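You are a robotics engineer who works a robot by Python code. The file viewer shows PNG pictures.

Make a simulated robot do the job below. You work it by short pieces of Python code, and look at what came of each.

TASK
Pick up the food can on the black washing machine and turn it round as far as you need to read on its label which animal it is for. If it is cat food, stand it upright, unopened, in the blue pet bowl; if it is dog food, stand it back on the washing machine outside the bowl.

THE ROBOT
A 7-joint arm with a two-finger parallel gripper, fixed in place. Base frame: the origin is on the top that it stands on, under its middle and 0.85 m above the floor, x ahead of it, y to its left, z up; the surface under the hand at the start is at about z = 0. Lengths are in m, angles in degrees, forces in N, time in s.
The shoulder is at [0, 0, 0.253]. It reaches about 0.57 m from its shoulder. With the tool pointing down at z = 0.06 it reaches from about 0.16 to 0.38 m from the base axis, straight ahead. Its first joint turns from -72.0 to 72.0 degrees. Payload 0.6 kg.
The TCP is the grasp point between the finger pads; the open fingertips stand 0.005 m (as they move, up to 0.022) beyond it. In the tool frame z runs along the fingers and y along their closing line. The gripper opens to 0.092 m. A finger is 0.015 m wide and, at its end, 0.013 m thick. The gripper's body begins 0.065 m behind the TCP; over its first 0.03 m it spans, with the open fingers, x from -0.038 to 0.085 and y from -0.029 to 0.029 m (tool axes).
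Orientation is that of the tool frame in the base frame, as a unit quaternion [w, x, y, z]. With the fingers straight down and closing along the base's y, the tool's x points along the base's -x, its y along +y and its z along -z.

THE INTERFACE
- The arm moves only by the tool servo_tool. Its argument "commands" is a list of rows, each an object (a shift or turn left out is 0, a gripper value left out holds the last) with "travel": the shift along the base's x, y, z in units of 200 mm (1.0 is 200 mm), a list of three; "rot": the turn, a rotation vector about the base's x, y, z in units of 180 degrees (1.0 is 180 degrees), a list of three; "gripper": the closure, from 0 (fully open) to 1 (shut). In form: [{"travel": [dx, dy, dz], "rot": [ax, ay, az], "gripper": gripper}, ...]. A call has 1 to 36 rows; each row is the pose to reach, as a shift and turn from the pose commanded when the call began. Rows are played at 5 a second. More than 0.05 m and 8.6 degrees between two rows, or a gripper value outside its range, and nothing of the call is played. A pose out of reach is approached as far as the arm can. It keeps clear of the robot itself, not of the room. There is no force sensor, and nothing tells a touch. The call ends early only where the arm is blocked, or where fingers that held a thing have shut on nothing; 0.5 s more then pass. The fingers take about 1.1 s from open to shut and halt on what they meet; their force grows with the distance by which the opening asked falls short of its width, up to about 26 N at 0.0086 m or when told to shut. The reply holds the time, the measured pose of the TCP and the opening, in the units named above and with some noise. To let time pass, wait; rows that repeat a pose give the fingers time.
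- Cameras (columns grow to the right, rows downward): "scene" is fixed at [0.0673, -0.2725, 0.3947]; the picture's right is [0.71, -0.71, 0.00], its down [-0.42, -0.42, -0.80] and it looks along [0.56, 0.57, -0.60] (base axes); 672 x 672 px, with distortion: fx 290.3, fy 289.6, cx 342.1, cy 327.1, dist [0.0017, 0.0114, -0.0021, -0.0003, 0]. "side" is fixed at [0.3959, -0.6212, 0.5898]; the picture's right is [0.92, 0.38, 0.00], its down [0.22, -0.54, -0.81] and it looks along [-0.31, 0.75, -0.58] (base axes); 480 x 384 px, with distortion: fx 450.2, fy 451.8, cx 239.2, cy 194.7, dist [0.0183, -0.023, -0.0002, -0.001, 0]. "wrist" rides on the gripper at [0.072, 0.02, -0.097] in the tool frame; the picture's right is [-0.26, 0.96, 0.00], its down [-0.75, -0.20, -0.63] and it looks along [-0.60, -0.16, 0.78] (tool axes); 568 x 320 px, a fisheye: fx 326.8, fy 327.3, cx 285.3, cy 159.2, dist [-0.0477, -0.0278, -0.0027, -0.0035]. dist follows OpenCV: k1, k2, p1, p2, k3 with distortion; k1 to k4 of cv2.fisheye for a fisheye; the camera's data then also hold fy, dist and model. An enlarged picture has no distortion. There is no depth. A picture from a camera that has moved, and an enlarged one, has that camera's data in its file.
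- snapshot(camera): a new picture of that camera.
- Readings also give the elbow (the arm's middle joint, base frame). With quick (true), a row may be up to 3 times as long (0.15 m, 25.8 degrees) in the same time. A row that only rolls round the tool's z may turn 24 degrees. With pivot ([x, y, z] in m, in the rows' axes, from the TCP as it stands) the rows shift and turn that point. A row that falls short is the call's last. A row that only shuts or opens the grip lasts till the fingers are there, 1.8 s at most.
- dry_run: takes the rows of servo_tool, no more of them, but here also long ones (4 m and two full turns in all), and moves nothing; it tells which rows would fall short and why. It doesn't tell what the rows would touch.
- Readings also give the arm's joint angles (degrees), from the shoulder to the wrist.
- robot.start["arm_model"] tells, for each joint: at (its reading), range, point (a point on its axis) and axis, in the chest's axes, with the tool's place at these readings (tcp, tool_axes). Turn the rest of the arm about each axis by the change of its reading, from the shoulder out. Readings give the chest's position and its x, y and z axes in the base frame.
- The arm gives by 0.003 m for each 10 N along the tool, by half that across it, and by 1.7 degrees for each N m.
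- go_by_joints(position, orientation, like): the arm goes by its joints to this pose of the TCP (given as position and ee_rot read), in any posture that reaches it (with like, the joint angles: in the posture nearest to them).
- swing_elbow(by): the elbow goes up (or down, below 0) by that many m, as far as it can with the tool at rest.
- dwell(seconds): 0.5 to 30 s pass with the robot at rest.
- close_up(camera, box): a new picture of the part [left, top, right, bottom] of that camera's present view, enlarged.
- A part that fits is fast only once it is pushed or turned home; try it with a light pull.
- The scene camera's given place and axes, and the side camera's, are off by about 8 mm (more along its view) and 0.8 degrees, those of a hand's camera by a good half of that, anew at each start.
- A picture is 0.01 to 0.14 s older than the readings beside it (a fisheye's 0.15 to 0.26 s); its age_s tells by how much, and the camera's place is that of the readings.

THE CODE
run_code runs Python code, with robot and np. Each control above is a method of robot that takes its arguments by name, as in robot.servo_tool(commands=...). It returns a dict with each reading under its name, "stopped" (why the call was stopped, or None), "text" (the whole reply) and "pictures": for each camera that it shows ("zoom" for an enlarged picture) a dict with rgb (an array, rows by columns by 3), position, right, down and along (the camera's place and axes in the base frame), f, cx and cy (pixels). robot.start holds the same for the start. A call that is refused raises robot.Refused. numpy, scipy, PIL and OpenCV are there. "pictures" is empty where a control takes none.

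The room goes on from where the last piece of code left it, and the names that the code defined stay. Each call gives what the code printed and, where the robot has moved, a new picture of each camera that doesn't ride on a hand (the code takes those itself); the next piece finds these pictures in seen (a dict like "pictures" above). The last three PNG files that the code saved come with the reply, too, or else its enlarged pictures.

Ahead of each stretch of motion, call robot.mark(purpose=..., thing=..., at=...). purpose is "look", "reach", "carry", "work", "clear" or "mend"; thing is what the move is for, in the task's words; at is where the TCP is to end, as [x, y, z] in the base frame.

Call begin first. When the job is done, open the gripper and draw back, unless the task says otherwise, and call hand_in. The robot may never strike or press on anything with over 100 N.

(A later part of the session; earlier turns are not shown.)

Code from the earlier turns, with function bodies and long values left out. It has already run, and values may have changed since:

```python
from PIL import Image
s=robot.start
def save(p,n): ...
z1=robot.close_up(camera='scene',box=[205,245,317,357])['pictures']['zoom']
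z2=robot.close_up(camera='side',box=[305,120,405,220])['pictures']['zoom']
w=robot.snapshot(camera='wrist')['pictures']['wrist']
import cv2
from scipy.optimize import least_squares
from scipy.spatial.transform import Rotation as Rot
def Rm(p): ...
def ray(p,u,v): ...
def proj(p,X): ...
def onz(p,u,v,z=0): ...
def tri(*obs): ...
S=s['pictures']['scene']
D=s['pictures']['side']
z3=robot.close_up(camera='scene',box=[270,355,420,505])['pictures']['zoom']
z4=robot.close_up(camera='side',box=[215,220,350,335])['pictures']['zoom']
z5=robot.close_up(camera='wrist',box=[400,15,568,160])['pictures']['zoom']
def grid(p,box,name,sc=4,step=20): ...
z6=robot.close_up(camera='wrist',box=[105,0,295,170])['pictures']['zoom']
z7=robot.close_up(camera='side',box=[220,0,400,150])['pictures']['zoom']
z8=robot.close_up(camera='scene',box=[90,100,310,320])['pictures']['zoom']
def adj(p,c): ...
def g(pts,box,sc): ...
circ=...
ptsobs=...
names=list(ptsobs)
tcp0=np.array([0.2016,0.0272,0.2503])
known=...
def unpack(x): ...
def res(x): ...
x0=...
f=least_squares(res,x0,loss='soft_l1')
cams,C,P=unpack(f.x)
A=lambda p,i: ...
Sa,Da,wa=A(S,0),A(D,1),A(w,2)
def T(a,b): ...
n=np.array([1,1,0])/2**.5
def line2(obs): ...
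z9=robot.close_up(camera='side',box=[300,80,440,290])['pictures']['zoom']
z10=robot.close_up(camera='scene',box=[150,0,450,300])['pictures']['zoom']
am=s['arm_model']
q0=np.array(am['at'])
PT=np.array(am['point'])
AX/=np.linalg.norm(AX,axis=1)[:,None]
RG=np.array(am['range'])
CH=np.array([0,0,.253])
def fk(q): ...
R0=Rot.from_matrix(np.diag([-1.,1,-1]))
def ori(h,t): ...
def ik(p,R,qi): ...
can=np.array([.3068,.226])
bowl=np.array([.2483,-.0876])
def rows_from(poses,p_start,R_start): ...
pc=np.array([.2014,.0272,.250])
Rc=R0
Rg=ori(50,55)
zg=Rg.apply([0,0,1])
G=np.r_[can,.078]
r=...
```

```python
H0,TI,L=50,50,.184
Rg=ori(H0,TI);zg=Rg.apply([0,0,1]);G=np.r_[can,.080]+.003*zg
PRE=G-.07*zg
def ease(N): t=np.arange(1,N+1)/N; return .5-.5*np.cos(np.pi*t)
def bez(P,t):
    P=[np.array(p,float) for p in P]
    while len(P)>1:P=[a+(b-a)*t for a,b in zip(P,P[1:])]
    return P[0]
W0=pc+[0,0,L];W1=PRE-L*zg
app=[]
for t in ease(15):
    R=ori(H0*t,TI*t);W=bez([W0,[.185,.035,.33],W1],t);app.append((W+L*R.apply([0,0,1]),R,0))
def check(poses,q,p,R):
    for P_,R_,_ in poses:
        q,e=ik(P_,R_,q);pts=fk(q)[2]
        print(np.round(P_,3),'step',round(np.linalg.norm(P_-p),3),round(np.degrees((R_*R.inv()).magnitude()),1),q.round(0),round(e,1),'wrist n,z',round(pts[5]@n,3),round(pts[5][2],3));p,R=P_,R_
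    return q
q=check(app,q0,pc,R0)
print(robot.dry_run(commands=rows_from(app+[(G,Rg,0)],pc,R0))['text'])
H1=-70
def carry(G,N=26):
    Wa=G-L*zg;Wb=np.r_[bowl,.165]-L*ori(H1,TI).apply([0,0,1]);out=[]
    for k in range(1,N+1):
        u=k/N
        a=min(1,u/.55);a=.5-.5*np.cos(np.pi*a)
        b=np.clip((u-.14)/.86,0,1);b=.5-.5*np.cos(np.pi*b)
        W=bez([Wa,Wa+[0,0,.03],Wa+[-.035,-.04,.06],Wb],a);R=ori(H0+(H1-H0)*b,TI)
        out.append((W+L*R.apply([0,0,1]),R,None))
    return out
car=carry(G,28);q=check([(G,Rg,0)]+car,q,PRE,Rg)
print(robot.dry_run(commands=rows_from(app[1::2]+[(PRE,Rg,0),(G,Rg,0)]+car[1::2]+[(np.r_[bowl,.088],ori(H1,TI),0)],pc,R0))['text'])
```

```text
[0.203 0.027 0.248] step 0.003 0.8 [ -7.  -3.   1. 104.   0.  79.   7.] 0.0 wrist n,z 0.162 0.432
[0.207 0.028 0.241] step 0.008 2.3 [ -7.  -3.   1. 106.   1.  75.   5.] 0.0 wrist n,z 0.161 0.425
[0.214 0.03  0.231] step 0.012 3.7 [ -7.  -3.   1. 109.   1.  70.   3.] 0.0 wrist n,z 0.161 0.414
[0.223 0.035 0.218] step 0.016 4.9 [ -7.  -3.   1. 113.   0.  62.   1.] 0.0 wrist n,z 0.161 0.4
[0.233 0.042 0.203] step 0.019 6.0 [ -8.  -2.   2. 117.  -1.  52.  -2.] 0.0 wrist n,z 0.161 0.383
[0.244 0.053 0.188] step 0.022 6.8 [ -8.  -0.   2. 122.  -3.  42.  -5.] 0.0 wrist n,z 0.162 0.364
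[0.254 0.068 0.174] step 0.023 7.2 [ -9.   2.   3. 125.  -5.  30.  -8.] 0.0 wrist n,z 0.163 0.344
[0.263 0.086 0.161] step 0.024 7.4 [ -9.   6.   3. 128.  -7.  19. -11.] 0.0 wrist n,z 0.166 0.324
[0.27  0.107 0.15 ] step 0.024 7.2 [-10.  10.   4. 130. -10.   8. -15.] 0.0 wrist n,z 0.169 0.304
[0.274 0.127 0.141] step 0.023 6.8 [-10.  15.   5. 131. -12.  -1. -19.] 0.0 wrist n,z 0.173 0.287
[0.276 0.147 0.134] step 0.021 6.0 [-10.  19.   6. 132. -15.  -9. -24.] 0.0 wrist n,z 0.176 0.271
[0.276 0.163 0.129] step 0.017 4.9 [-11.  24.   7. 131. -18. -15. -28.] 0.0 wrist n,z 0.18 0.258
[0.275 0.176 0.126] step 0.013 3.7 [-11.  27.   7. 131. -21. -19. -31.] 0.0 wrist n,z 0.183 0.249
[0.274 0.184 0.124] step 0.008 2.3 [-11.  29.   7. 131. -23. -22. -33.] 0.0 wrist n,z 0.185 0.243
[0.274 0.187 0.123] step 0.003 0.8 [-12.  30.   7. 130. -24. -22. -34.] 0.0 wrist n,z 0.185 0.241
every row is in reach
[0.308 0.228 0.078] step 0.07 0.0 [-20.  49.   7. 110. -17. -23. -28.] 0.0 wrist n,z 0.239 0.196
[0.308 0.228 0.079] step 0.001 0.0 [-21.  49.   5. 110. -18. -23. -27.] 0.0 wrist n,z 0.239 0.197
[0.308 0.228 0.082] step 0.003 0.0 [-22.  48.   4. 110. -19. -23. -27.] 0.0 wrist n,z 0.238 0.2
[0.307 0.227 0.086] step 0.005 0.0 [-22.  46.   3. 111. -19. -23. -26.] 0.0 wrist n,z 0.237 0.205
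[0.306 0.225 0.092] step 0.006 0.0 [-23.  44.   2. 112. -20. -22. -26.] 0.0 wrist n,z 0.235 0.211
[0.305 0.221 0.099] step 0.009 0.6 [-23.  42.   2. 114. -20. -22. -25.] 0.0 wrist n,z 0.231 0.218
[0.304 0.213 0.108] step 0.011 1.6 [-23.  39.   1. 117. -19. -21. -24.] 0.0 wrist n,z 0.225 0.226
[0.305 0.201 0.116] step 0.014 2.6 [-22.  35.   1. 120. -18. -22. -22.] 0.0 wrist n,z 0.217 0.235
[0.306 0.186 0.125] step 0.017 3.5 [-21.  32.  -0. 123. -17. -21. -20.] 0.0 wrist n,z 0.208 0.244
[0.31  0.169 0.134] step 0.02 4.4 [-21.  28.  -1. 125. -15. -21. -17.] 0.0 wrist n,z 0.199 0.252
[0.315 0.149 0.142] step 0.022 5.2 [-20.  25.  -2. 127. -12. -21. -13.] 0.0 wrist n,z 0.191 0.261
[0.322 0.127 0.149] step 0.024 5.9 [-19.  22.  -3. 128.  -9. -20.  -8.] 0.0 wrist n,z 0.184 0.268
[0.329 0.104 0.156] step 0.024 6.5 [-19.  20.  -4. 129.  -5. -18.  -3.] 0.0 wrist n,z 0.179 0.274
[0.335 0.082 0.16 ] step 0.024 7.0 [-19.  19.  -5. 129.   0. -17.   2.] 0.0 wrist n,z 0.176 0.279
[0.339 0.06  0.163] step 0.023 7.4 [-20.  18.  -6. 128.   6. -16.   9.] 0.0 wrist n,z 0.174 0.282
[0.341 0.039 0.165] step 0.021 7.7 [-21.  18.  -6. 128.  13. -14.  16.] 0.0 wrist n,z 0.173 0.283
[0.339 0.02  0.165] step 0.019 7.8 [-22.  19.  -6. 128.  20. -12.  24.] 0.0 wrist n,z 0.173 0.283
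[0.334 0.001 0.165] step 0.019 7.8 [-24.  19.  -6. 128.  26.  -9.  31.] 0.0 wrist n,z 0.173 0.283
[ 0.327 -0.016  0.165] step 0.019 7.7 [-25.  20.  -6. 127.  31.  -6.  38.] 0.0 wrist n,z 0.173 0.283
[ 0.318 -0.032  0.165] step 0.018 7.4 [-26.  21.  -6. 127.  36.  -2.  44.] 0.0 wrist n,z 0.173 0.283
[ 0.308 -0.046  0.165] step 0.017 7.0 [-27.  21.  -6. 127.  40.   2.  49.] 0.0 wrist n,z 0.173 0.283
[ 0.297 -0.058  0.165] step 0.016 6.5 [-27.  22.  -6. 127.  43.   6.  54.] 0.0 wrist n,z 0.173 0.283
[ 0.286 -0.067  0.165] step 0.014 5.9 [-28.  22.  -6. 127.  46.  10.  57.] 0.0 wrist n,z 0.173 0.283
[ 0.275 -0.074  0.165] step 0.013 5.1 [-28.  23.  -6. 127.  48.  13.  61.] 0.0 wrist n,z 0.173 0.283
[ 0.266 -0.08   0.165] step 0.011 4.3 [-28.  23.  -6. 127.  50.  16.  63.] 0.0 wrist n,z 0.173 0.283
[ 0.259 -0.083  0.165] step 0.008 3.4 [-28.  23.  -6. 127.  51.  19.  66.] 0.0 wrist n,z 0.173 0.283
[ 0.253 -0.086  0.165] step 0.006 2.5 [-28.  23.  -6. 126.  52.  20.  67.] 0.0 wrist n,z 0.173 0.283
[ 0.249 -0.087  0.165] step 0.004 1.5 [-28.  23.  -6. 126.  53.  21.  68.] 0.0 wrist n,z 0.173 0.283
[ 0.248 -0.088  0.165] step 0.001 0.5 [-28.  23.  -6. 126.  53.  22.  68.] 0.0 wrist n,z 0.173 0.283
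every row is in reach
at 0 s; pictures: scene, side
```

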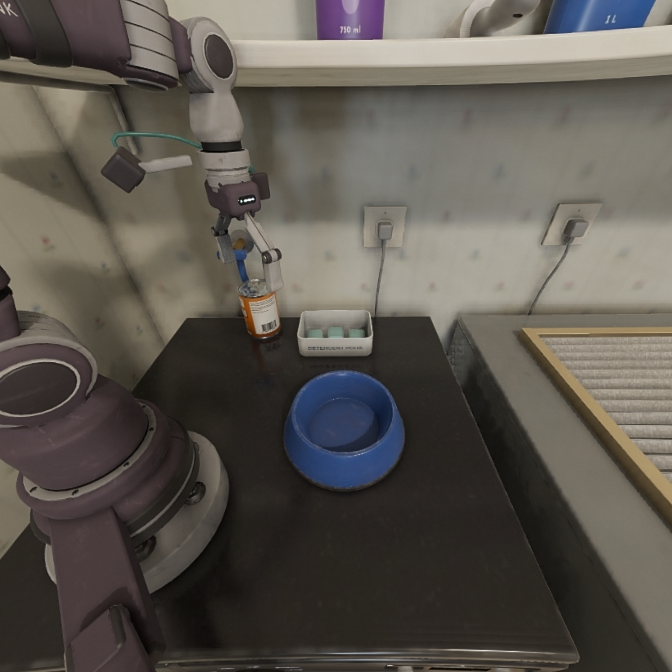

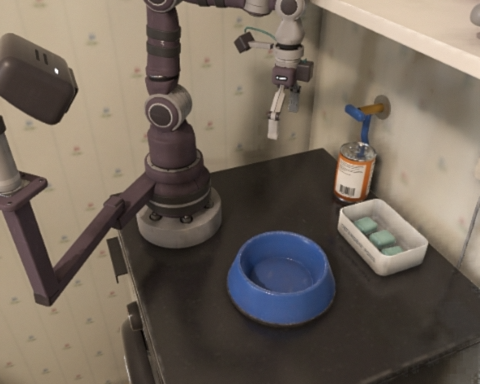

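```python
cur=[pc.copy(),R0]
def go(poses):
    r=robot.servo_tool(commands=rows_from(poses,cur[0],cur[1]));cur[0]=np.array(poses[-1][0]);cur[1]=poses[-1][1];print(r['text'],'\nstopped:',r['stopped'],'aim',cur[0],np.roll(cur[1].as_quat(),1));return r
robot.mark(purpose='reach',thing='food can',at=[float(a) for a in G])
r=go(app)
w2=robot.snapshot(camera='wrist')['pictures']['wrist']
def overlay(p,circles,name,sc=2):
    im=cv2.resize(np.asarray(p['rgb']).astype(np.uint8),None,fx=sc,fy=sc,interpolation=cv2.INTER_CUBIC).copy()
    a=np.linspace(0,2*np.pi,48)
    for x,y,r_,z in circles:
        for u,v in proj(p,np.c_[x+r_*np.cos(a),y+r_*np.sin(a),np.full(48,z)]): cv2.circle(im,(int((u+.5)*sc),int((v+.5)*sc)),1,(0,255,0),-1)
    Image.fromarray(im).save(name)
overlay(w2,[C['top'],C['bot']],'a.png')
print({a:b for a,b in w2.items() if a!='rgb'})
zz=robot.close_up(camera='side',box=[255,85,415,225])['pictures']['zoom'];overlay(A(zz,1),[C['top']],'b.png')
zs=robot.close_up(camera='scene',box=[170,210,330,370])['pictures']['zoom'];save(zs,'c.png')
```

```text
time: 3.7
position: [0.2734, 0.1859, 0.1249]
ee_rot: [0.384, -0.384, 0.821, 0.178]
finger_gap: 0.0916
joint angles: [-10.6, 29.5, 8.1, 130.4, -23.1, -22.2, -34.5]
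elbow: [0.1112, 0.0244, 0.4084]
joints allow a turn about the tool's z of: [210.0, -140.0]
chest position: [0.0006, -0.0004, 0.2531]
chest axes: [[1.0, 0.0, 0.0], [0.0, 1.0, 0.0], [0.0, 0.0, 1.0]] 
stopped: None aim [0.2738 0.1867 0.1231] [ 0.383  -0.383   0.8214  0.1786]
{'position': array([0.1817, 0.1069, 0.1321]), 'right': array([-0.6329,  0.7487,  0.1973]), 'down': array([ 0.1563, -0.1261,  0.9796]), 'along': array([ 0.7583,  0.6509, -0.0372]), 'f': 326.8, 'cx': 285.3, 'cy': 159.2, 'fy': 327.3, 'dist': array([-0.0477, -0.0278, -0.0027, -0.0035]), 'model': 'fisheye', 'age_s': 0.202}
at 4 s; pictures: scene, side, a.png, b.png, c.png
```

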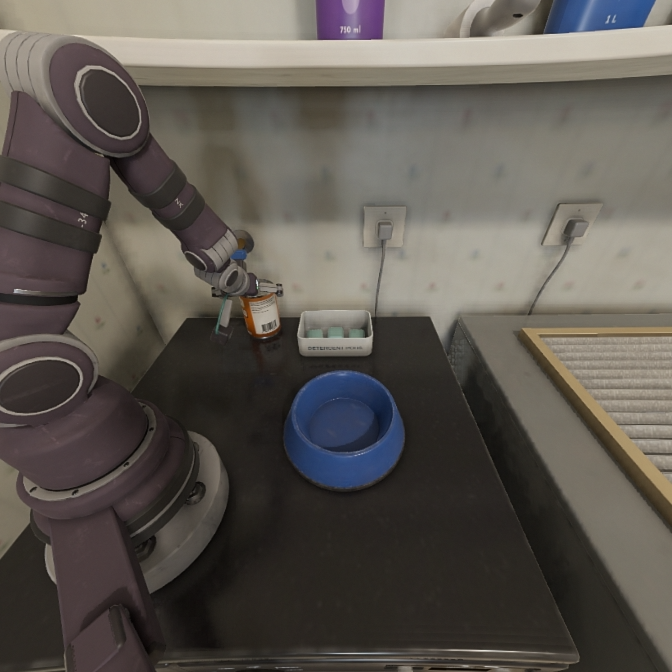

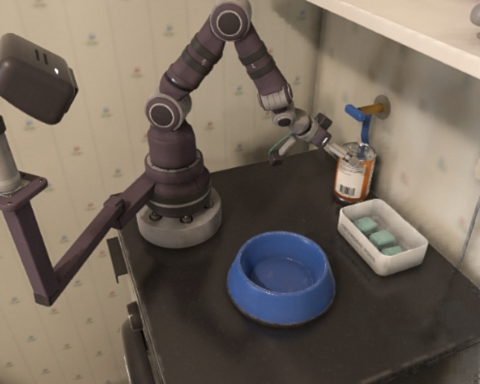

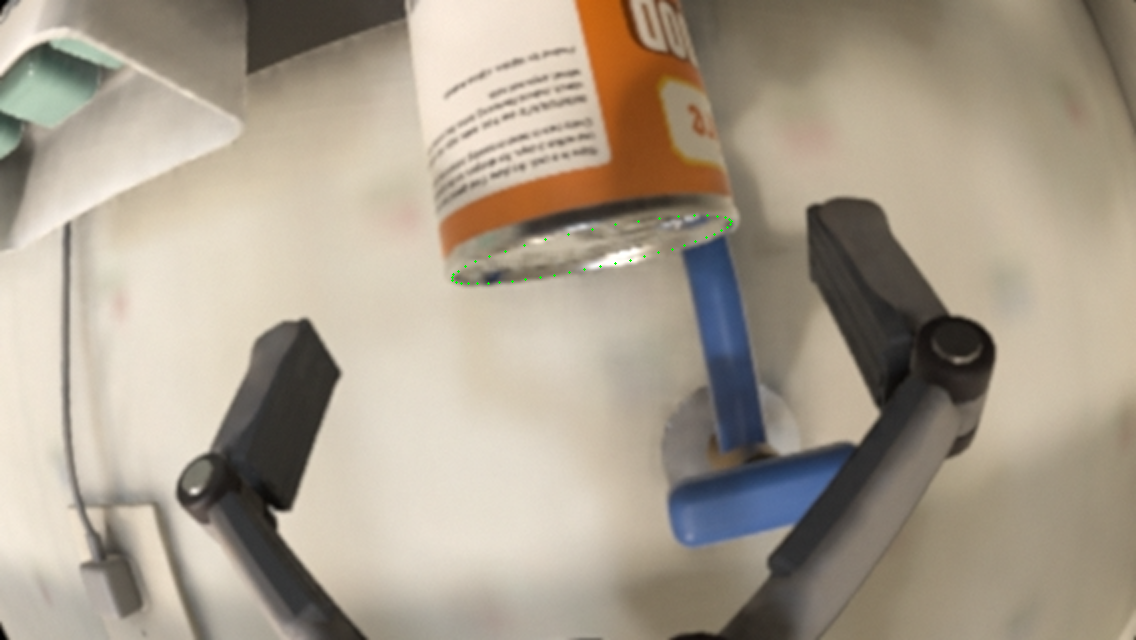

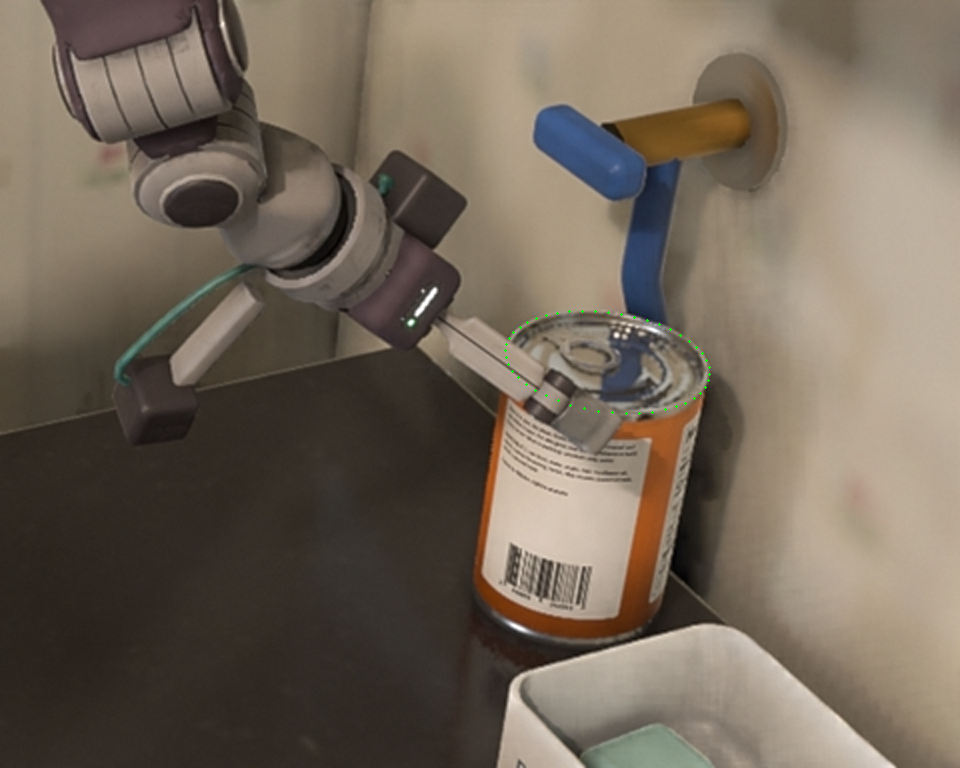

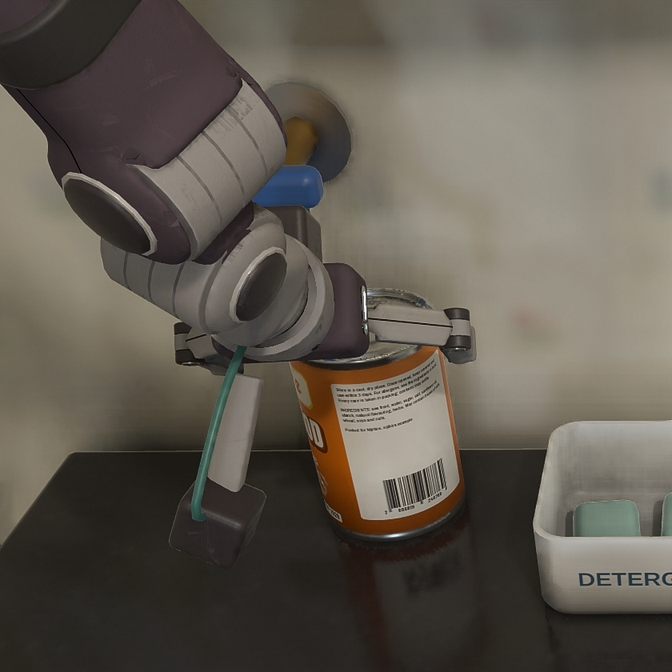

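```python
Rd=(Rg*R0.inv())
cw=np.r_[Rd.apply(cams[2,:3]),Rd.apply(cams[2,3:])]
tips=np.array([[.0075,-.046,.005],[-.0075,-.046,.005],[.0075,.046,.005],[-.0075,.046,.005]])
pm=np.array(r['position']);tw=pm+Rg.apply(tips)
rimpts=g([(447,272),(470,287),(560,277),(660,254),(720,235),(738,220),(700,211),(600,226),(500,250)],(0,0),2)
for k in(0,.5,1):
    q_=adj(w2,cw*k);print(k,(proj(q_,tw)*2+1).round(0).tolist())
    # silhouette tangents
    ds=[ray(q_,*uv) for uv in g([(446,268),(738,216)],(0,0),2)]
    az=[np.arctan2(d[1],d[0]) for o,d in ds];dist=.0377/np.sin(abs(az[0]-az[1])/2);c=ds[0][0][:2]+dist*np.array([np.cos(np.mean(az)),np.sin(np.mean(az))])
    print(' can',c,'lateral',(c-can)@Rg.apply([0,1,0])[:2])
```

```text
0 [[345.0, 309.0], [375.0, 361.0], [801.0, 207.0], [805.0, 272.0]]
 can [0.3013 0.2215] lateral 0.0013231925343011378
0.5 [[332.0, 306.0], [365.0, 361.0], [811.0, 200.0], [815.0, 268.0]]
 can [0.3059 0.2258] lateral 0.000603495852077852
1 [[319.0, 303.0], [353.0, 361.0], [822.0, 192.0], [825.0, 265.0]]
 can [0.3104 0.2301] lateral -0.00011570100608149969
at 4 s; pictures: none, as the robot has not moved
```

```python
robot.mark(purpose='reach',thing='food can',at=[float(a) for a in G])
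r=go([(PRE+(G-PRE)*t,Rg,0) for t in ease(6)]+[(G,Rg,0),(G,Rg,1)])
pgr=np.array(r['position'])
w3=robot.snapshot(camera='wrist')['pictures']['wrist'];overlay(w3,[],'a.png')
zz=robot.close_up(camera='side',box=[255,85,415,225])['pictures']['zoom'];overlay(A(zz,1),[C['top'],C['bot']],'b.png')
```

```text
time: 6.7
position: [0.3092, 0.2287, 0.0788]
ee_rot: [0.384, -0.384, 0.821, 0.178]
finger_gap: 0.0751
joint angles: [-17.7, 48.9, 9.9, 110.0, -15.6, -23.2, -29.3]
elbow: [0.1483, 0.0507, 0.3579]
joints allow a turn about the tool's z of: [250.0, -170.0]
chest position: [0.0006, -0.0004, 0.2531]
chest axes: [[1.0, 0.0, 0.0], [0.0, 1.0, 0.0], [0.0, 0.0, 1.0]] 
stopped: None aim [0.3083 0.2278 0.0781] [ 0.383  -0.383   0.8214  0.1786]
at 7 s; pictures: scene, side, a.png, b.png
```

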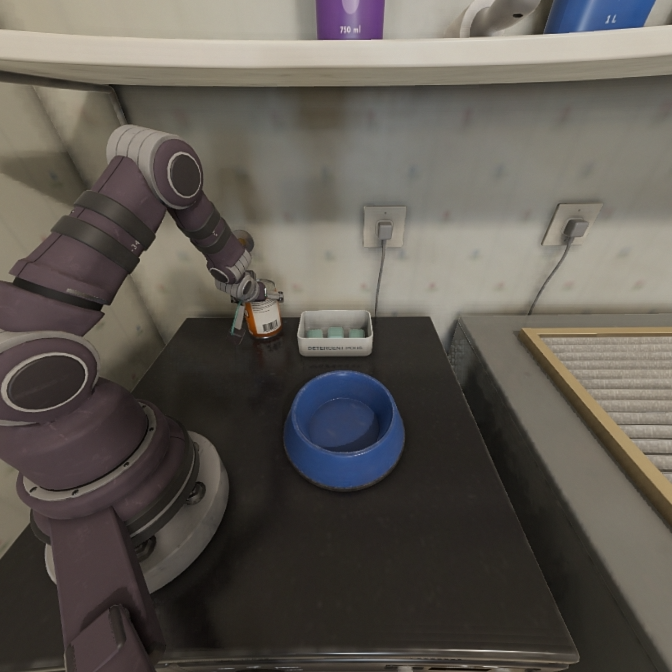

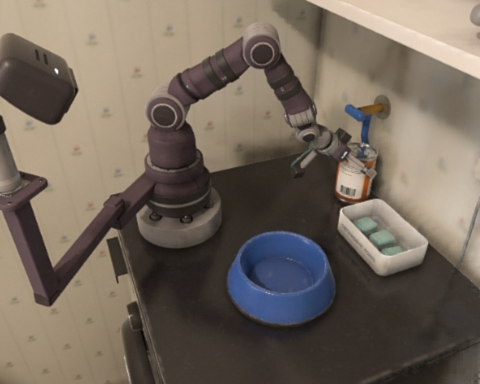

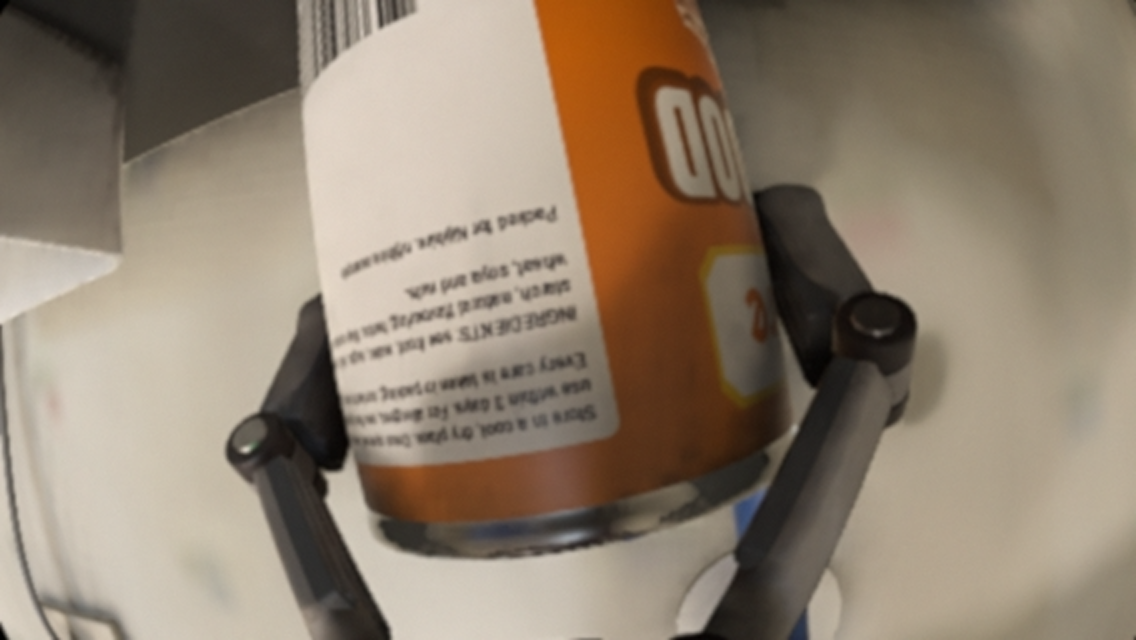

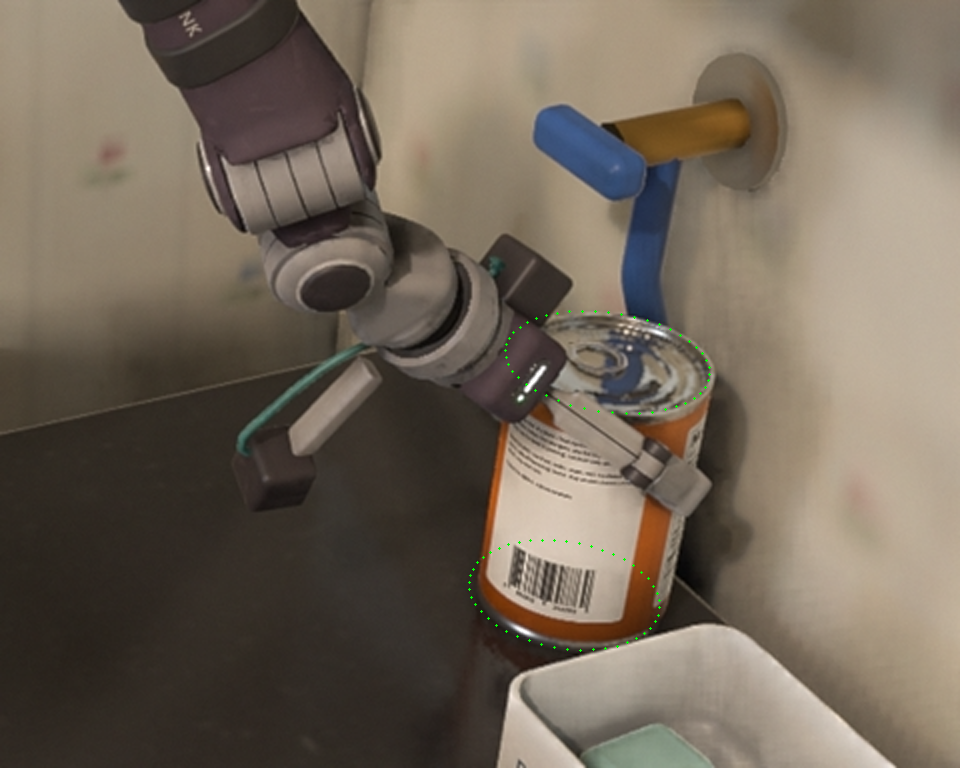

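```python
def oncyl(p,u,v,c=can,rad=.0372):
    o,d=ray(p,u,v);e=o[:2]-c;a=d[:2]@d[:2];b=e@d[:2];t=(-b-np.sqrt(max(0,b*b-a*(e@e-rad*rad))))/a;X=o+t*d
    return round(np.degrees(np.arctan2(X[1]-c[1],X[0]-c[0]))%360),round(X[2],3)
print([oncyl(A(z5,2),*uv) for uv in g([(398,188),(452,182),(510,175),(555,176),(475,220)],(50,240),3.5)])
print([oncyl(A(z1,0),*uv) for uv in g([(198,575),(170,560),(140,530)],(170,180),2.5)])
print([oncyl(A(z2,1),*uv) for uv in g([(500,395),(582,360)],(140,60),3.5)])
H1=-85
def carry(G,N=30):
    Wa=G-L*zg;Wb=np.r_[bowl,.165]-L*ori(H1,TI).apply([0,0,1]);out=[]
    for k in range(1,N+1):
        u=k/N
        a=.5-.5*np.cos(np.pi*min(1,u/.42))
        b=np.clip((u-.14)/.86,0,1);b=.7*(.5-.5*np.cos(np.pi*b))+.3*b
        Wm=np.array([.178,.066,.285])
        W=bez([Wa,Wa+[-.003,-.004,.035],Wm-[0,0,.045],Wm],a)+(Wb-Wm)*b**2;R=ori(H0+(H1-H0)*b,TI)
        out.append((W+L*R.apply([0,0,1]),R,1))
    return out
car=carry(G)
def cyl_d(c,X):
    dr=np.hypot(X[:,0]-c[0],X[:,1]-c[1])-.0377;dz=np.maximum(c[2]-.078-X[:,2],X[:,2]-(c[2]+.031));return np.min(np.hypot(np.maximum(dr,0),np.maximum(dz,0)))
tap=np.linspace([.304,.230,.18],[.264,.274,.18],20)
bx=np.array([[.304,.095,.053],[.369,.164,.053],[.475,.056,.053],[.407,-.01,.053],[.304,.095,.053]]);bxp=np.concatenate([np.linspace(a,b,30) for a,b in zip(bx,bx[1:])])
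for P_,R_,_ in car[:18]:
    hb=P_+R_.apply([[-.04,0,-.074],[-.04,0,-.104],[-.04,.015,-.074],[-.04,.015,-.104],[0,.05,-.03],[0,.045,.01]])
    print(P_.round(3),'tap',round(cyl_d(P_,tap)-.009,3),'hand-tap',round(np.min(np.linalg.norm(hb[:,None]-tap,axis=2))-.009,3),'box',round(cyl_d(P_,bxp),3))
q=check(car,np.array(r['joint angles']),G,Rg)
print(robot.dry_run(commands=rows_from(car+[(np.r_[bowl,.087],ori(H1,TI),1)],cur[0],cur[1]))['text'])
```

```text
[(191, np.float64(0.06)), (181, np.float64(0.065)), (167, np.float64(0.065)), (149, np.float64(0.061)), (189, np.float64(0.08))]
[(192, np.float64(0.065)), (182, np.float64(0.065)), (167, np.float64(0.065))]
[(310, np.float64(0.097)), (335, np.float64(0.098))]
[0.308 0.228 0.08 ] tap 0.06 hand-tap 0.029 box 0.05
[0.307 0.227 0.084] tap 0.056 hand-tap 0.027 box 0.05
[0.305 0.224 0.091] tap 0.049 hand-tap 0.028 box 0.05
[0.302 0.219 0.099] tap 0.041 hand-tap 0.032 box 0.049
[0.299 0.209 0.107] tap 0.033 hand-tap 0.041 box 0.044
[0.297 0.196 0.116] tap 0.024 hand-tap 0.053 box 0.037
[0.295 0.181 0.125] tap 0.018 hand-tap 0.06 box 0.027
[0.296 0.165 0.135] tap 0.022 hand-tap 0.056 box 0.017
[0.298 0.151 0.145] tap 0.033 hand-tap 0.053 box 0.015
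[0.303 0.137 0.154] tap 0.047 hand-tap 0.053 box 0.023
[0.309 0.123 0.162] tap 0.06 hand-tap 0.059 box 0.031
[0.315 0.109 0.166] tap 0.075 hand-tap 0.07 box 0.035
[0.321 0.093 0.167] tap 0.091 hand-tap 0.085 box 0.036
[0.325 0.076 0.167] tap 0.108 hand-tap 0.097 box 0.036
[0.328 0.058 0.166] tap 0.126 hand-tap 0.112 box 0.035
[0.328 0.04  0.166] tap 0.145 hand-tap 0.128 box 0.035
[0.327 0.022 0.166] tap 0.162 hand-tap 0.145 box 0.035
[0.324 0.005 0.166] tap 0.18 hand-tap 0.163 box 0.037
[0.308 0.228 0.08 ] step 0.002 0.0 [-19.  49.   8. 110. -17. -23. -28.] 0.0 wrist n,z 0.238 0.198
[0.307 0.227 0.084] step 0.005 0.0 [-20.  47.   6. 111. -18. -23. -28.] 0.0 wrist n,z 0.237 0.202
[0.305 0.224 0.091] step 0.007 0.0 [-21.  45.   5. 112. -18. -22. -27.] 0.0 wrist n,z 0.234 0.209
[0.302 0.219 0.099] step 0.01 0.0 [-21.  42.   4. 115. -20. -22. -27.] 0.0 wrist n,z 0.228 0.217
[0.299 0.209 0.107] step 0.013 1.5 [-20.  38.   3. 119. -20. -22. -27.] 0.0 wrist n,z 0.219 0.225
[0.297 0.196 0.116] step 0.016 2.5 [-19.  34.   2. 123. -20. -23. -25.] 0.0 wrist n,z 0.207 0.234
[0.295 0.181 0.125] step 0.018 3.2 [-19.  30.   1. 127. -19. -23. -23.] 0.0 wrist n,z 0.196 0.243
[0.296 0.165 0.135] step 0.018 3.8 [-18.  26.   0. 130. -17. -23. -20.] 0.0 wrist n,z 0.186 0.253
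[0.298 0.151 0.145] step 0.018 4.4 [-18.  21.  -0. 132. -14. -22. -16.] 0.0 wrist n,z 0.179 0.263
[0.303 0.137 0.154] step 0.017 5.0 [-19.  18.  -1. 133. -10. -20. -11.] 0.0 wrist n,z 0.175 0.272
[0.309 0.123 0.162] step 0.017 5.6 [-20.  16.  -1. 133.  -4. -18.  -4.] 0.0 wrist n,z 0.174 0.28
[0.315 0.109 0.166] step 0.016 6.0 [-21.  15.  -1. 132.   2. -17.   2.] 0.0 wrist n,z 0.174 0.284
[0.321 0.093 0.167] step 0.017 6.4 [-22.  15.  -1. 132.   8. -16.   9.] 0.0 wrist n,z 0.175 0.285
[0.325 0.076 0.167] step 0.017 6.8 [-24.  16.  -1. 131.  14. -15.  15.] 0.0 wrist n,z 0.176 0.285
[0.328 0.058 0.166] step 0.018 7.0 [-25.  16.  -1. 130.  20. -13.  22.] 0.0 wrist n,z 0.177 0.285
[0.328 0.04  0.166] step 0.018 7.2 [-26.  17.  -2. 129.  25. -10.  28.] 0.0 wrist n,z 0.179 0.285
[0.327 0.022 0.166] step 0.018 7.3 [-27.  19.  -2. 128.  30.  -7.  34.] 0.0 wrist n,z 0.18 0.285
[0.324 0.005 0.166] step 0.018 7.3 [-27.  20.  -2. 127.  35.  -4.  40.] 0.0 wrist n,z 0.182 0.284
[ 0.319 -0.012  0.166] step 0.017 7.2 [-28.  21.  -3. 126.  39.   0.  45.] 0.0 wrist n,z 0.184 0.284
[ 0.313 -0.027  0.166] step 0.016 7.1 [-28.  22.  -3. 124.  42.   4.  49.] 0.0 wrist n,z 0.186 0.284
[ 0.306 -0.041  0.166] step 0.015 6.8 [-28.  24.  -4. 123.  45.   8.  53.] 0.0 wrist n,z 0.188 0.284
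[ 0.298 -0.052  0.166] step 0.014 6.5 [-28.  25.  -4. 121.  48.  12.  56.] 0.0 wrist n,z 0.191 0.284
[ 0.29  -0.062  0.166] step 0.013 6.1 [-28.  26.  -4. 120.  50.  17.  59.] 0.0 wrist n,z 0.193 0.284
[ 0.282 -0.069  0.166] step 0.011 5.7 [-28.  28.  -5. 118.  52.  20.  62.] 0.0 wrist n,z 0.195 0.284
[ 0.274 -0.075  0.165] step 0.01 5.1 [-28.  29.  -5. 117.  54.  24.  64.] 0.0 wrist n,z 0.197 0.284
[ 0.267 -0.08   0.165] step 0.008 4.6 [-27.  30.  -5. 115.  55.  27.  65.] 0.0 wrist n,z 0.199 0.284
[ 0.261 -0.083  0.165] step 0.007 3.9 [-27.  31.  -5. 114.  57.  30.  67.] 0.0 wrist n,z 0.201 0.283
[ 0.256 -0.085  0.165] step 0.006 3.3 [-27.  31.  -6. 113.  58.  33.  68.] 0.0 wrist n,z 0.202 0.283
[ 0.251 -0.087  0.165] step 0.004 2.6 [-27.  32.  -6. 112.  59.  34.  69.] 0.0 wrist n,z 0.203 0.283
[ 0.248 -0.088  0.165] step 0.003 1.9 [-27.  33.  -6. 111.  59.  36.  69.] 0.0 wrist n,z 0.204 0.283
every row is in reach
at 7 s; pictures: scene, side
```

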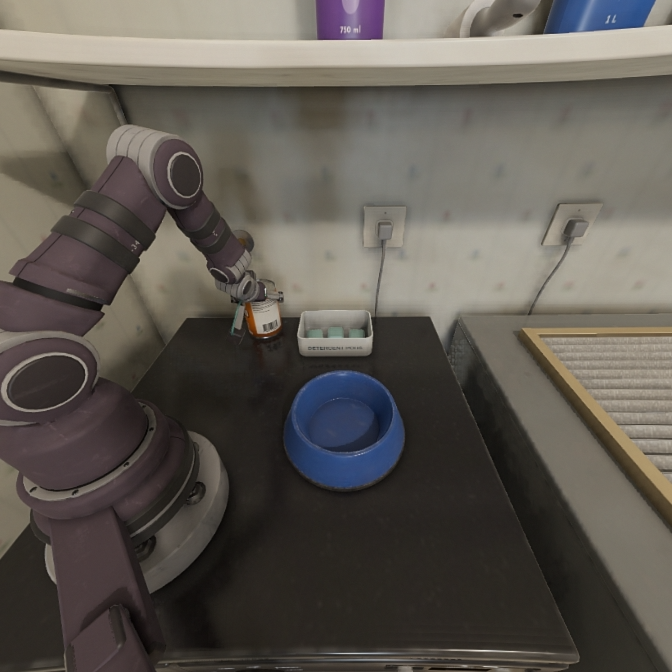

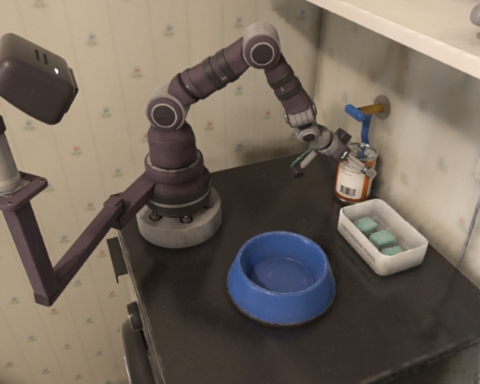

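```python
H1=-95
def carry(G,N=33):
    Wa=G-L*zg;Wb=np.r_[bowl,.165]-L*ori(H1,TI).apply([0,0,1]);out=[]
    for k in range(1,N+1):
        u=k/N
        a=.5-.5*np.cos(np.pi*min(1,u/.38))
        b=np.clip((u-.16)/.84,0,1);b=.7*(.5-.5*np.cos(np.pi*b))+.3*b
        Wm=np.array([.168,.066,.285])
        W=bez([Wa,Wa+[-.003,-.004,.033],Wm-[0,0,.05],Wm],a)+(Wb-Wm)*b**2;R=ori(H0+(H1-H0)*b,TI)
        out.append((W+L*R.apply([0,0,1]),R,1))
    return out
car=carry(G)
print('tap',min(cyl_d(P_,tap)-.009 for P_,_,_ in car),'box',min(cyl_d(P_,bxp) for P_,_,_ in car))
q=check(car,np.array(r['joint angles']),G,Rg)
R1=ori(H1,TI);z1t=R1.apply([0,0,1])
print(robot.dry_run(commands=rows_from(car+[(np.r_[bowl,.087],R1,1),(np.r_[bowl,.11]-.09*z1t,R1,1)],cur[0],cur[1]))['text'])
```

```text
tap 0.019431534623386634 box 0.025888810041313617
[0.308 0.228 0.08 ] step 0.002 0.0 [-19.  49.   8. 110. -17. -23. -28.] 0.0 wrist n,z 0.238 0.198
[0.307 0.227 0.084] step 0.004 0.0 [-20.  47.   6. 111. -18. -23. -28.] 0.0 wrist n,z 0.237 0.202
[0.305 0.224 0.09 ] step 0.007 0.0 [-21.  45.   5. 113. -18. -22. -27.] 0.0 wrist n,z 0.234 0.208
[0.3   0.219 0.097] step 0.01 0.0 [-21.  42.   4. 115. -20. -22. -27.] 0.0 wrist n,z 0.227 0.216
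[0.293 0.211 0.105] step 0.013 0.0 [-20.  38.   3. 120. -21. -23. -28.] 0.0 wrist n,z 0.216 0.224
[0.287 0.2   0.114] step 0.015 1.3 [-19.  34.   2. 124. -22. -23. -29.] 0.0 wrist n,z 0.204 0.232
[0.283 0.186 0.123] step 0.017 2.4 [-18.  30.   1. 129. -22. -24. -28.] 0.0 wrist n,z 0.191 0.241
[0.28  0.173 0.133] step 0.017 3.0 [-18.  25.   1. 133. -21. -24. -25.] 0.0 wrist n,z 0.18 0.251
[0.281 0.16  0.143] step 0.016 3.6 [-18.  21.  -0. 135. -18. -22. -22.] 0.0 wrist n,z 0.172 0.261
[0.285 0.149 0.153] step 0.016 4.2 [-18.  17.  -0. 136. -14. -21. -17.] 0.0 wrist n,z 0.168 0.272
[0.291 0.138 0.161] step 0.015 4.8 [-19.  14.  -1. 136. -10. -19. -11.] 0.0 wrist n,z 0.167 0.28
[0.298 0.126 0.166] step 0.014 5.3 [-20.  13.  -0. 136.  -5. -18.  -5.] 0.0 wrist n,z 0.167 0.284
[0.305 0.113 0.167] step 0.015 5.8 [-22.  13.  -0. 135.   1. -18.   1.] 0.0 wrist n,z 0.168 0.285
[0.311 0.098 0.167] step 0.016 6.2 [-23.  13.  -0. 135.   7. -17.   8.] 0.0 wrist n,z 0.169 0.285
[0.316 0.082 0.167] step 0.017 6.5 [-24.  14.  -1. 134.  13. -16.  15.] 0.0 wrist n,z 0.17 0.285
[0.32  0.065 0.167] step 0.018 6.8 [-25.  15.  -1. 133.  19. -14.  21.] 0.0 wrist n,z 0.172 0.285
[0.322 0.047 0.166] step 0.018 7.1 [-26.  16.  -1. 132.  24. -12.  27.] 0.0 wrist n,z 0.174 0.285
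[0.323 0.029 0.166] step 0.018 7.2 [-27.  17.  -1. 130.  29.  -9.  33.] 0.0 wrist n,z 0.176 0.285
[0.322 0.011 0.166] step 0.018 7.3 [-27.  19.  -2. 129.  34.  -5.  39.] 0.0 wrist n,z 0.179 0.285
[ 0.319 -0.006  0.166] step 0.017 7.3 [-28.  20.  -2. 127.  38.  -1.  44.] 0.0 wrist n,z 0.182 0.285
[ 0.315 -0.022  0.166] step 0.016 7.2 [-28.  22.  -3. 125.  41.   3.  48.] 0.0 wrist n,z 0.185 0.284
[ 0.309 -0.036  0.166] step 0.015 7.1 [-28.  24.  -3. 123.  45.   7.  52.] 0.0 wrist n,z 0.189 0.284
[ 0.303 -0.048  0.166] step 0.014 6.9 [-28.  25.  -4. 121.  47.  12.  55.] 0.0 wrist n,z 0.192 0.284
[ 0.296 -0.059  0.166] step 0.013 6.6 [-28.  27.  -4. 118.  50.  16.  58.] 0.0 wrist n,z 0.196 0.284
[ 0.288 -0.068  0.166] step 0.011 6.3 [-28.  29.  -5. 116.  52.  21.  60.] 0.0 wrist n,z 0.2 0.284
[ 0.281 -0.074  0.166] step 0.01 5.9 [-27.  30.  -5. 113.  54.  25.  62.] 0.0 wrist n,z 0.203 0.284
[ 0.274 -0.079  0.165] step 0.009 5.4 [-27.  32.  -6. 111.  56.  29.  64.] 0.0 wrist n,z 0.207 0.284
[ 0.268 -0.083  0.165] step 0.007 4.9 [-27.  33.  -6. 108.  58.  33.  65.] 0.0 wrist n,z 0.21 0.284
[ 0.262 -0.085  0.165] step 0.006 4.4 [-27.  35.  -7. 106.  59.  36.  66.] 0.0 wrist n,z 0.213 0.284
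[ 0.258 -0.087  0.165] step 0.005 3.8 [-27.  36.  -7. 104.  61.  39.  67.] 0.0 wrist n,z 0.216 0.283
[ 0.254 -0.087  0.165] step 0.004 3.2 [-27.  38.  -8. 102.  62.  42.  67.] 0.0 wrist n,z 0.218 0.283
[ 0.251 -0.088  0.165] step 0.003 2.5 [-27.  39.  -8. 101.  63.  44.  67.] 0.0 wrist n,z 0.22 0.283
[ 0.248 -0.088  0.165] step 0.002 1.9 [-27.  39.  -9.  99.  64.  45.  68.] 0.0 wrist n,z 0.222 0.283
every row is in reach
at 7 s; pictures: scene, side
```

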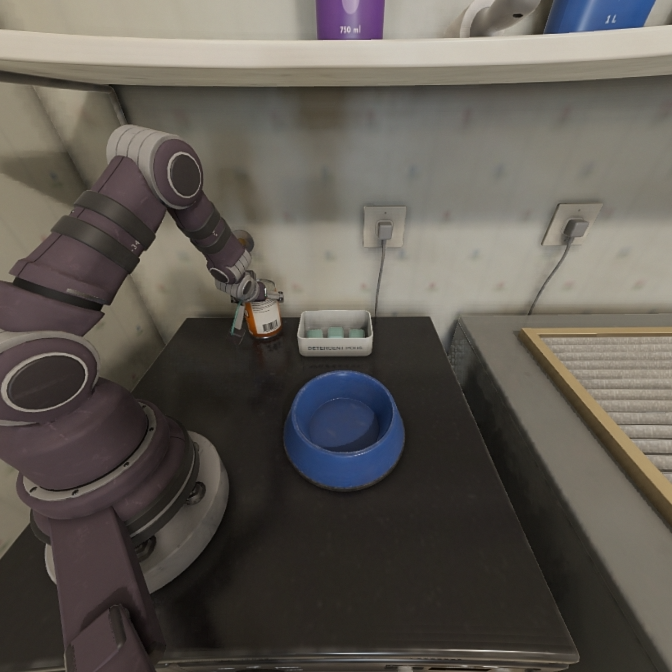

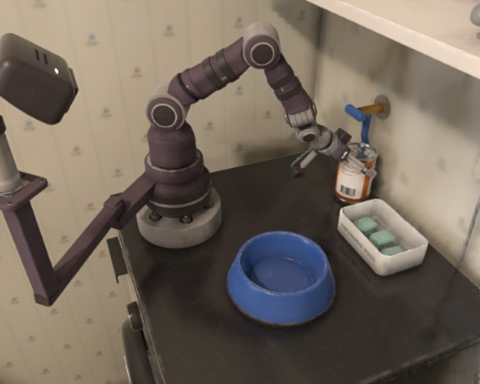

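```python
robot.mark(purpose='work',thing='food can',at=[float(a) for a in car[-1][0]])
r=go(car)
w4=robot.snapshot(camera='wrist')['pictures']['wrist'];overlay(w4,[],'a.png')
c=np.array(r['position'])-[0,0,.02]
u,v=proj(Da,c)[0];zz=robot.close_up(camera='side',box=[int(u-62),int(v-50),int(u+62),int(v+50)])['pictures']['zoom'];overlay(zz,[],'b.png')
u,v=proj(Sa,c-[0,0,.04])[0];zs=robot.close_up(camera='scene',box=[int(u-115),int(v-115),int(u+115),int(v+115)])['pictures']['zoom'];save(zs,'c.png')
```

```text
time: 13.9
position: [0.2496, -0.0875, 0.1668]
ee_rot: [0.284, 0.667, 0.614, -0.312]
finger_gap: 0.0751
joint angles: [-22.2, 39.4, -1.9, 97.8, 69.2, 43.7, 64.7]
elbow: [0.1283, 0.0515, 0.3886]
joints allow a turn about the tool's z of: [110.0, -290.0]
chest position: [0.0006, -0.0004, 0.2531]
chest axes: [[1.0, 0.0, 0.0], [0.0, 1.0, 0.0], [0.0, 0.0, 1.0]] 
stopped: None aim [ 0.2483 -0.0876  0.165 ] [ 0.2855  0.6682  0.6123 -0.3116]
at 14 s; pictures: scene, side, a.png, b.png, c.png
```

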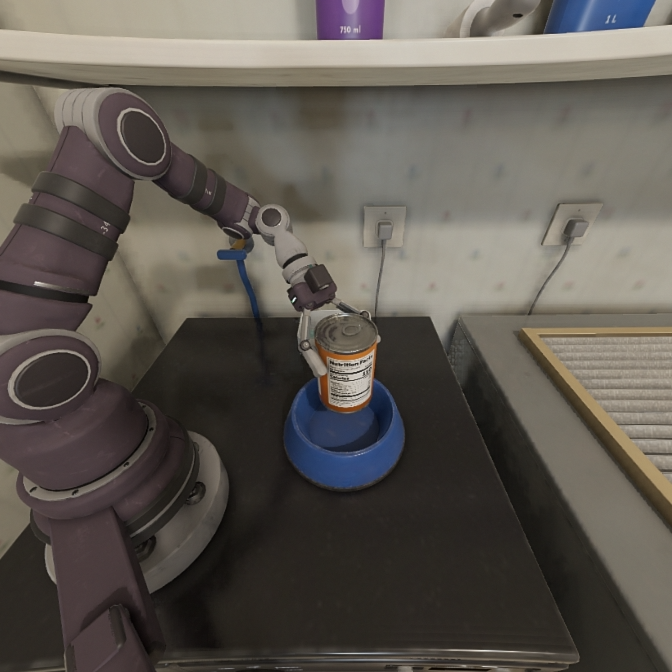

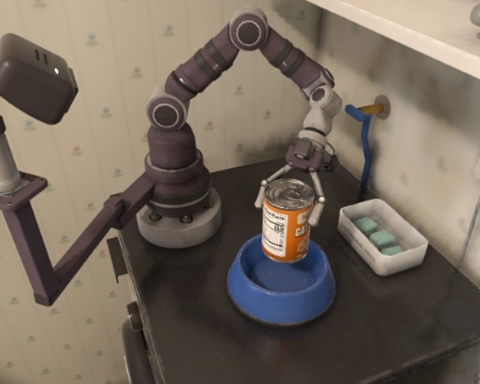

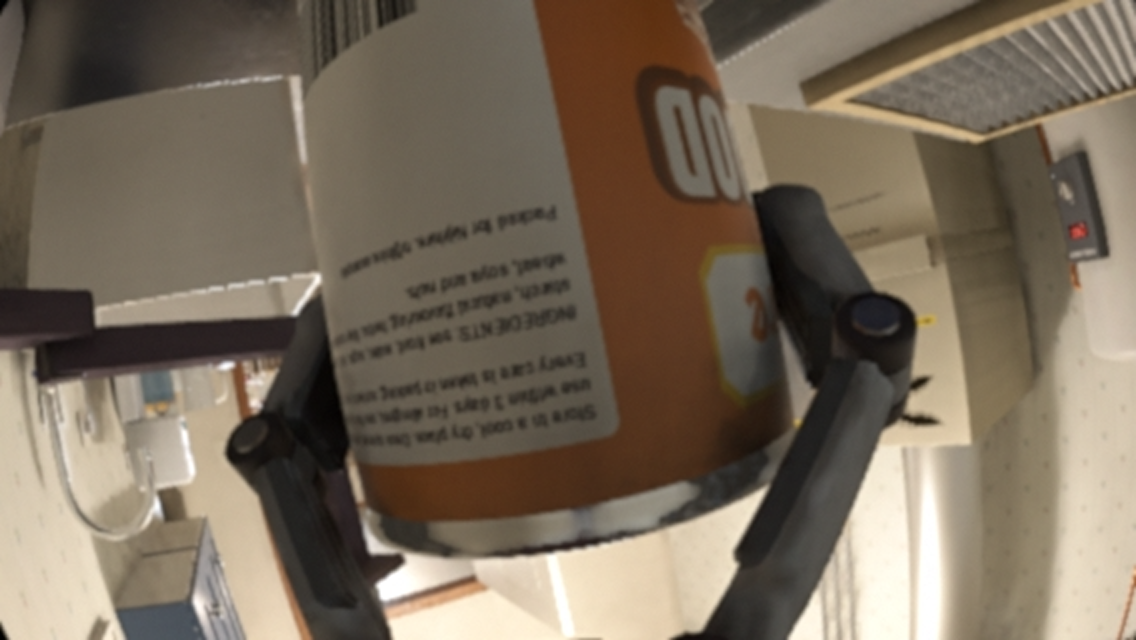

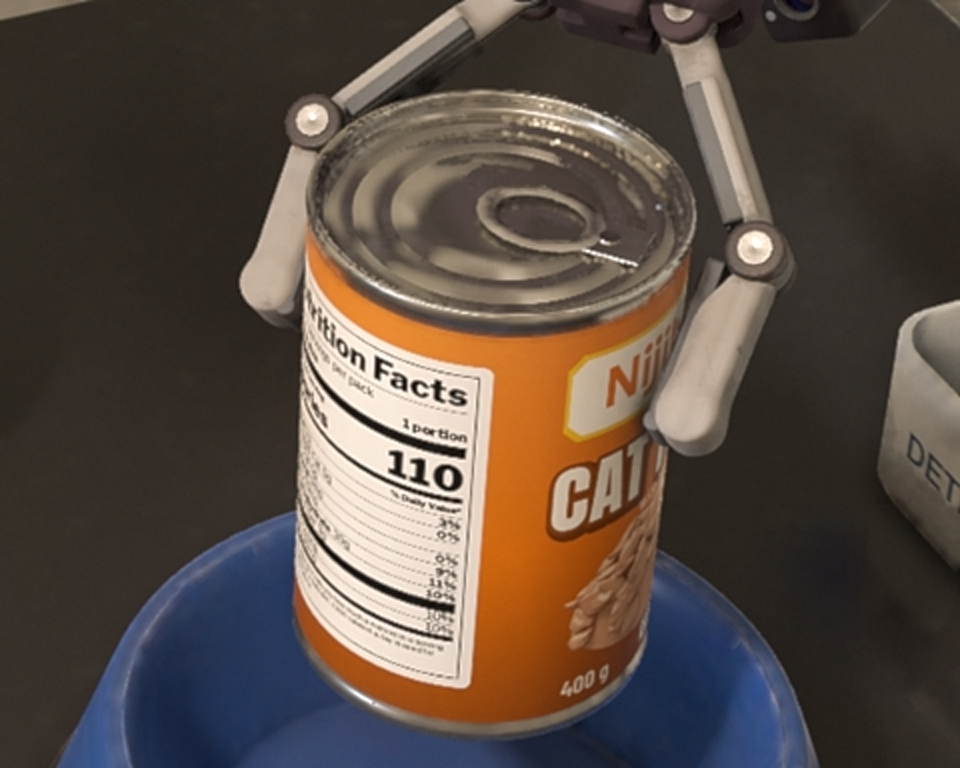

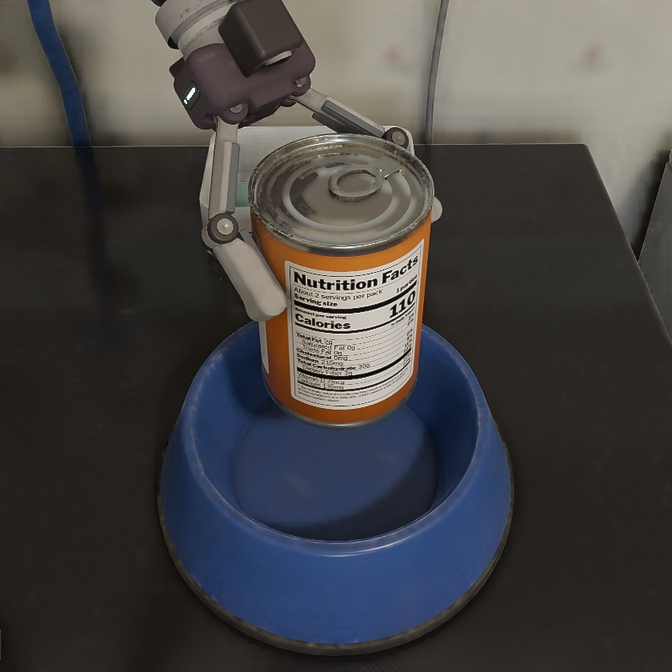

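```python
pnow=np.array(r['position']);dz=pnow[2]-pgr[2]
circ2=[
 ('htop',0,zs,[(247,190),(262,157),(300,138),(341,133),(390,143),(423,166),(434,195),(418,225),(385,243),(341,249),(290,238),(258,215)]),
 ('hbot',0,zs,[(268,392),(295,418),(340,428),(385,418),(412,394)]),
 ('htop',1,zz,g([(307,190),(335,135),(400,100),(480,90),(570,103),(650,144),(696,215),(670,275),(600,311),(520,318),(430,302),(345,255)],(0,0),2)),
 ('hbot',1,zz,g([(296,650),(340,697),(410,730),(490,741),(570,729),(630,688)],(0,0),2)),
 ('foot',0,z3,[(100,497),(160,558),(240,598),(330,611),(430,594),(520,538),(580,465)]),
 ('foot',1,z4,[(70,276),(120,324),(180,351),(250,360),(320,347),(385,307)]),
]
def res2(x):
    r1=res(x[:-3])[:-1];cams_,C_,_=unpack(x[:-3]);hx,hy,rf=x[-3:]
    C2={'htop':(hx,hy,C_['top'][2],C_['top'][3]+dz),'hbot':(hx,hy,C_['top'][2],.001+dz),'foot':(*C_['rim'][:2],rf,0.0005)};r2=[]
    for n_,i,p,pts in circ2:
        q_=adj(p,cams_[i]);a,b,rad,z=C2[n_]
        for u,v in pts:
            X=onz(q_,u,v,z);r2.append((np.hypot(X[0]-a,X[1]-b)-rad)/.001)
    r2+=[(hx-pnow[0])/.0015,(rf-C_['base'][2]-.0005)/.001]
    return np.r_[r1,r2]
f2=least_squares(res2,np.r_[f.x,pnow[:2],.093],loss='soft_l1');cams2,C2,_=unpack(f2.x[:-3])
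print({k:np.round(v,4) for k,v in C2.items()},'held',f2.x[-3:],'rms',np.sqrt(np.mean(f2.fun**2)),dz)
print('sd',np.sqrt(np.diag(np.linalg.inv(f2.jac.T@f2.jac)))[18:30])
```

```text
{'top': array([0.3061, 0.2241, 0.0375, 0.1095]), 'bot': array([0.3061, 0.2241, 0.0375, 0.001 ]), 'rim': array([ 0.2476, -0.0892,  0.0703,  0.0564]), 'base': array([ 0.2476, -0.0892,  0.0924,  0.0101]), 'floor': array([ 0.2476, -0.0892,  0.0549,  0.0111])} held [ 0.2496 -0.0904  0.0929] rms 0.6105986864050197 0.08800000000000001
sd [0.0016 0.0022 0.0003 0.0006 0.0012 0.0024 0.0006 0.0012 0.0005 0.0009
 0.0005 0.0011]
at 14 s; pictures: none, as the robot has not moved
```

```python
PL=np.array([.247,-.087,.0875]);p_=cur[0].copy()
robot.mark(purpose='carry',thing='food can',at=[float(a) for a in PL])
ts=[.05,.19,.38,.58,.76,.88,.95,.985,1]
r=go([(p_+(PL-p_)*t,R1,1) for t in ts])
w5=robot.snapshot(camera='wrist')['pictures']['wrist'];overlay(w5,[],'a.png')
zz2=robot.close_up(camera='side',box=[200,180,380,335])['pictures']['zoom'];overlay(zz2,[],'b.png')
zs2=robot.close_up(camera='scene',box=[245,300,445,500])['pictures']['zoom'];save(zs2,'c.png')
```

```text
time: 16.0
position: [0.2468, -0.0875, 0.0905]
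ee_rot: [0.285, 0.667, 0.613, -0.312]
finger_gap: 0.0751
joint angles: [-18.3, 54.0, 3.2, 99.0, 61.4, 34.6, 81.6]
elbow: [0.1583, 0.054, 0.3456]
joints allow a turn about the tool's z of: [90.0, -290.0]
chest position: [0.0006, -0.0004, 0.2531]
chest axes: [[1.0, 0.0, 0.0], [0.0, 1.0, 0.0], [0.0, 0.0, 1.0]] 
stopped: None aim [ 0.247  -0.087   0.0875] [ 0.2855  0.6682  0.6123 -0.3116]
at 16 s; pictures: scene, side, a.png, b.png, c.png
```

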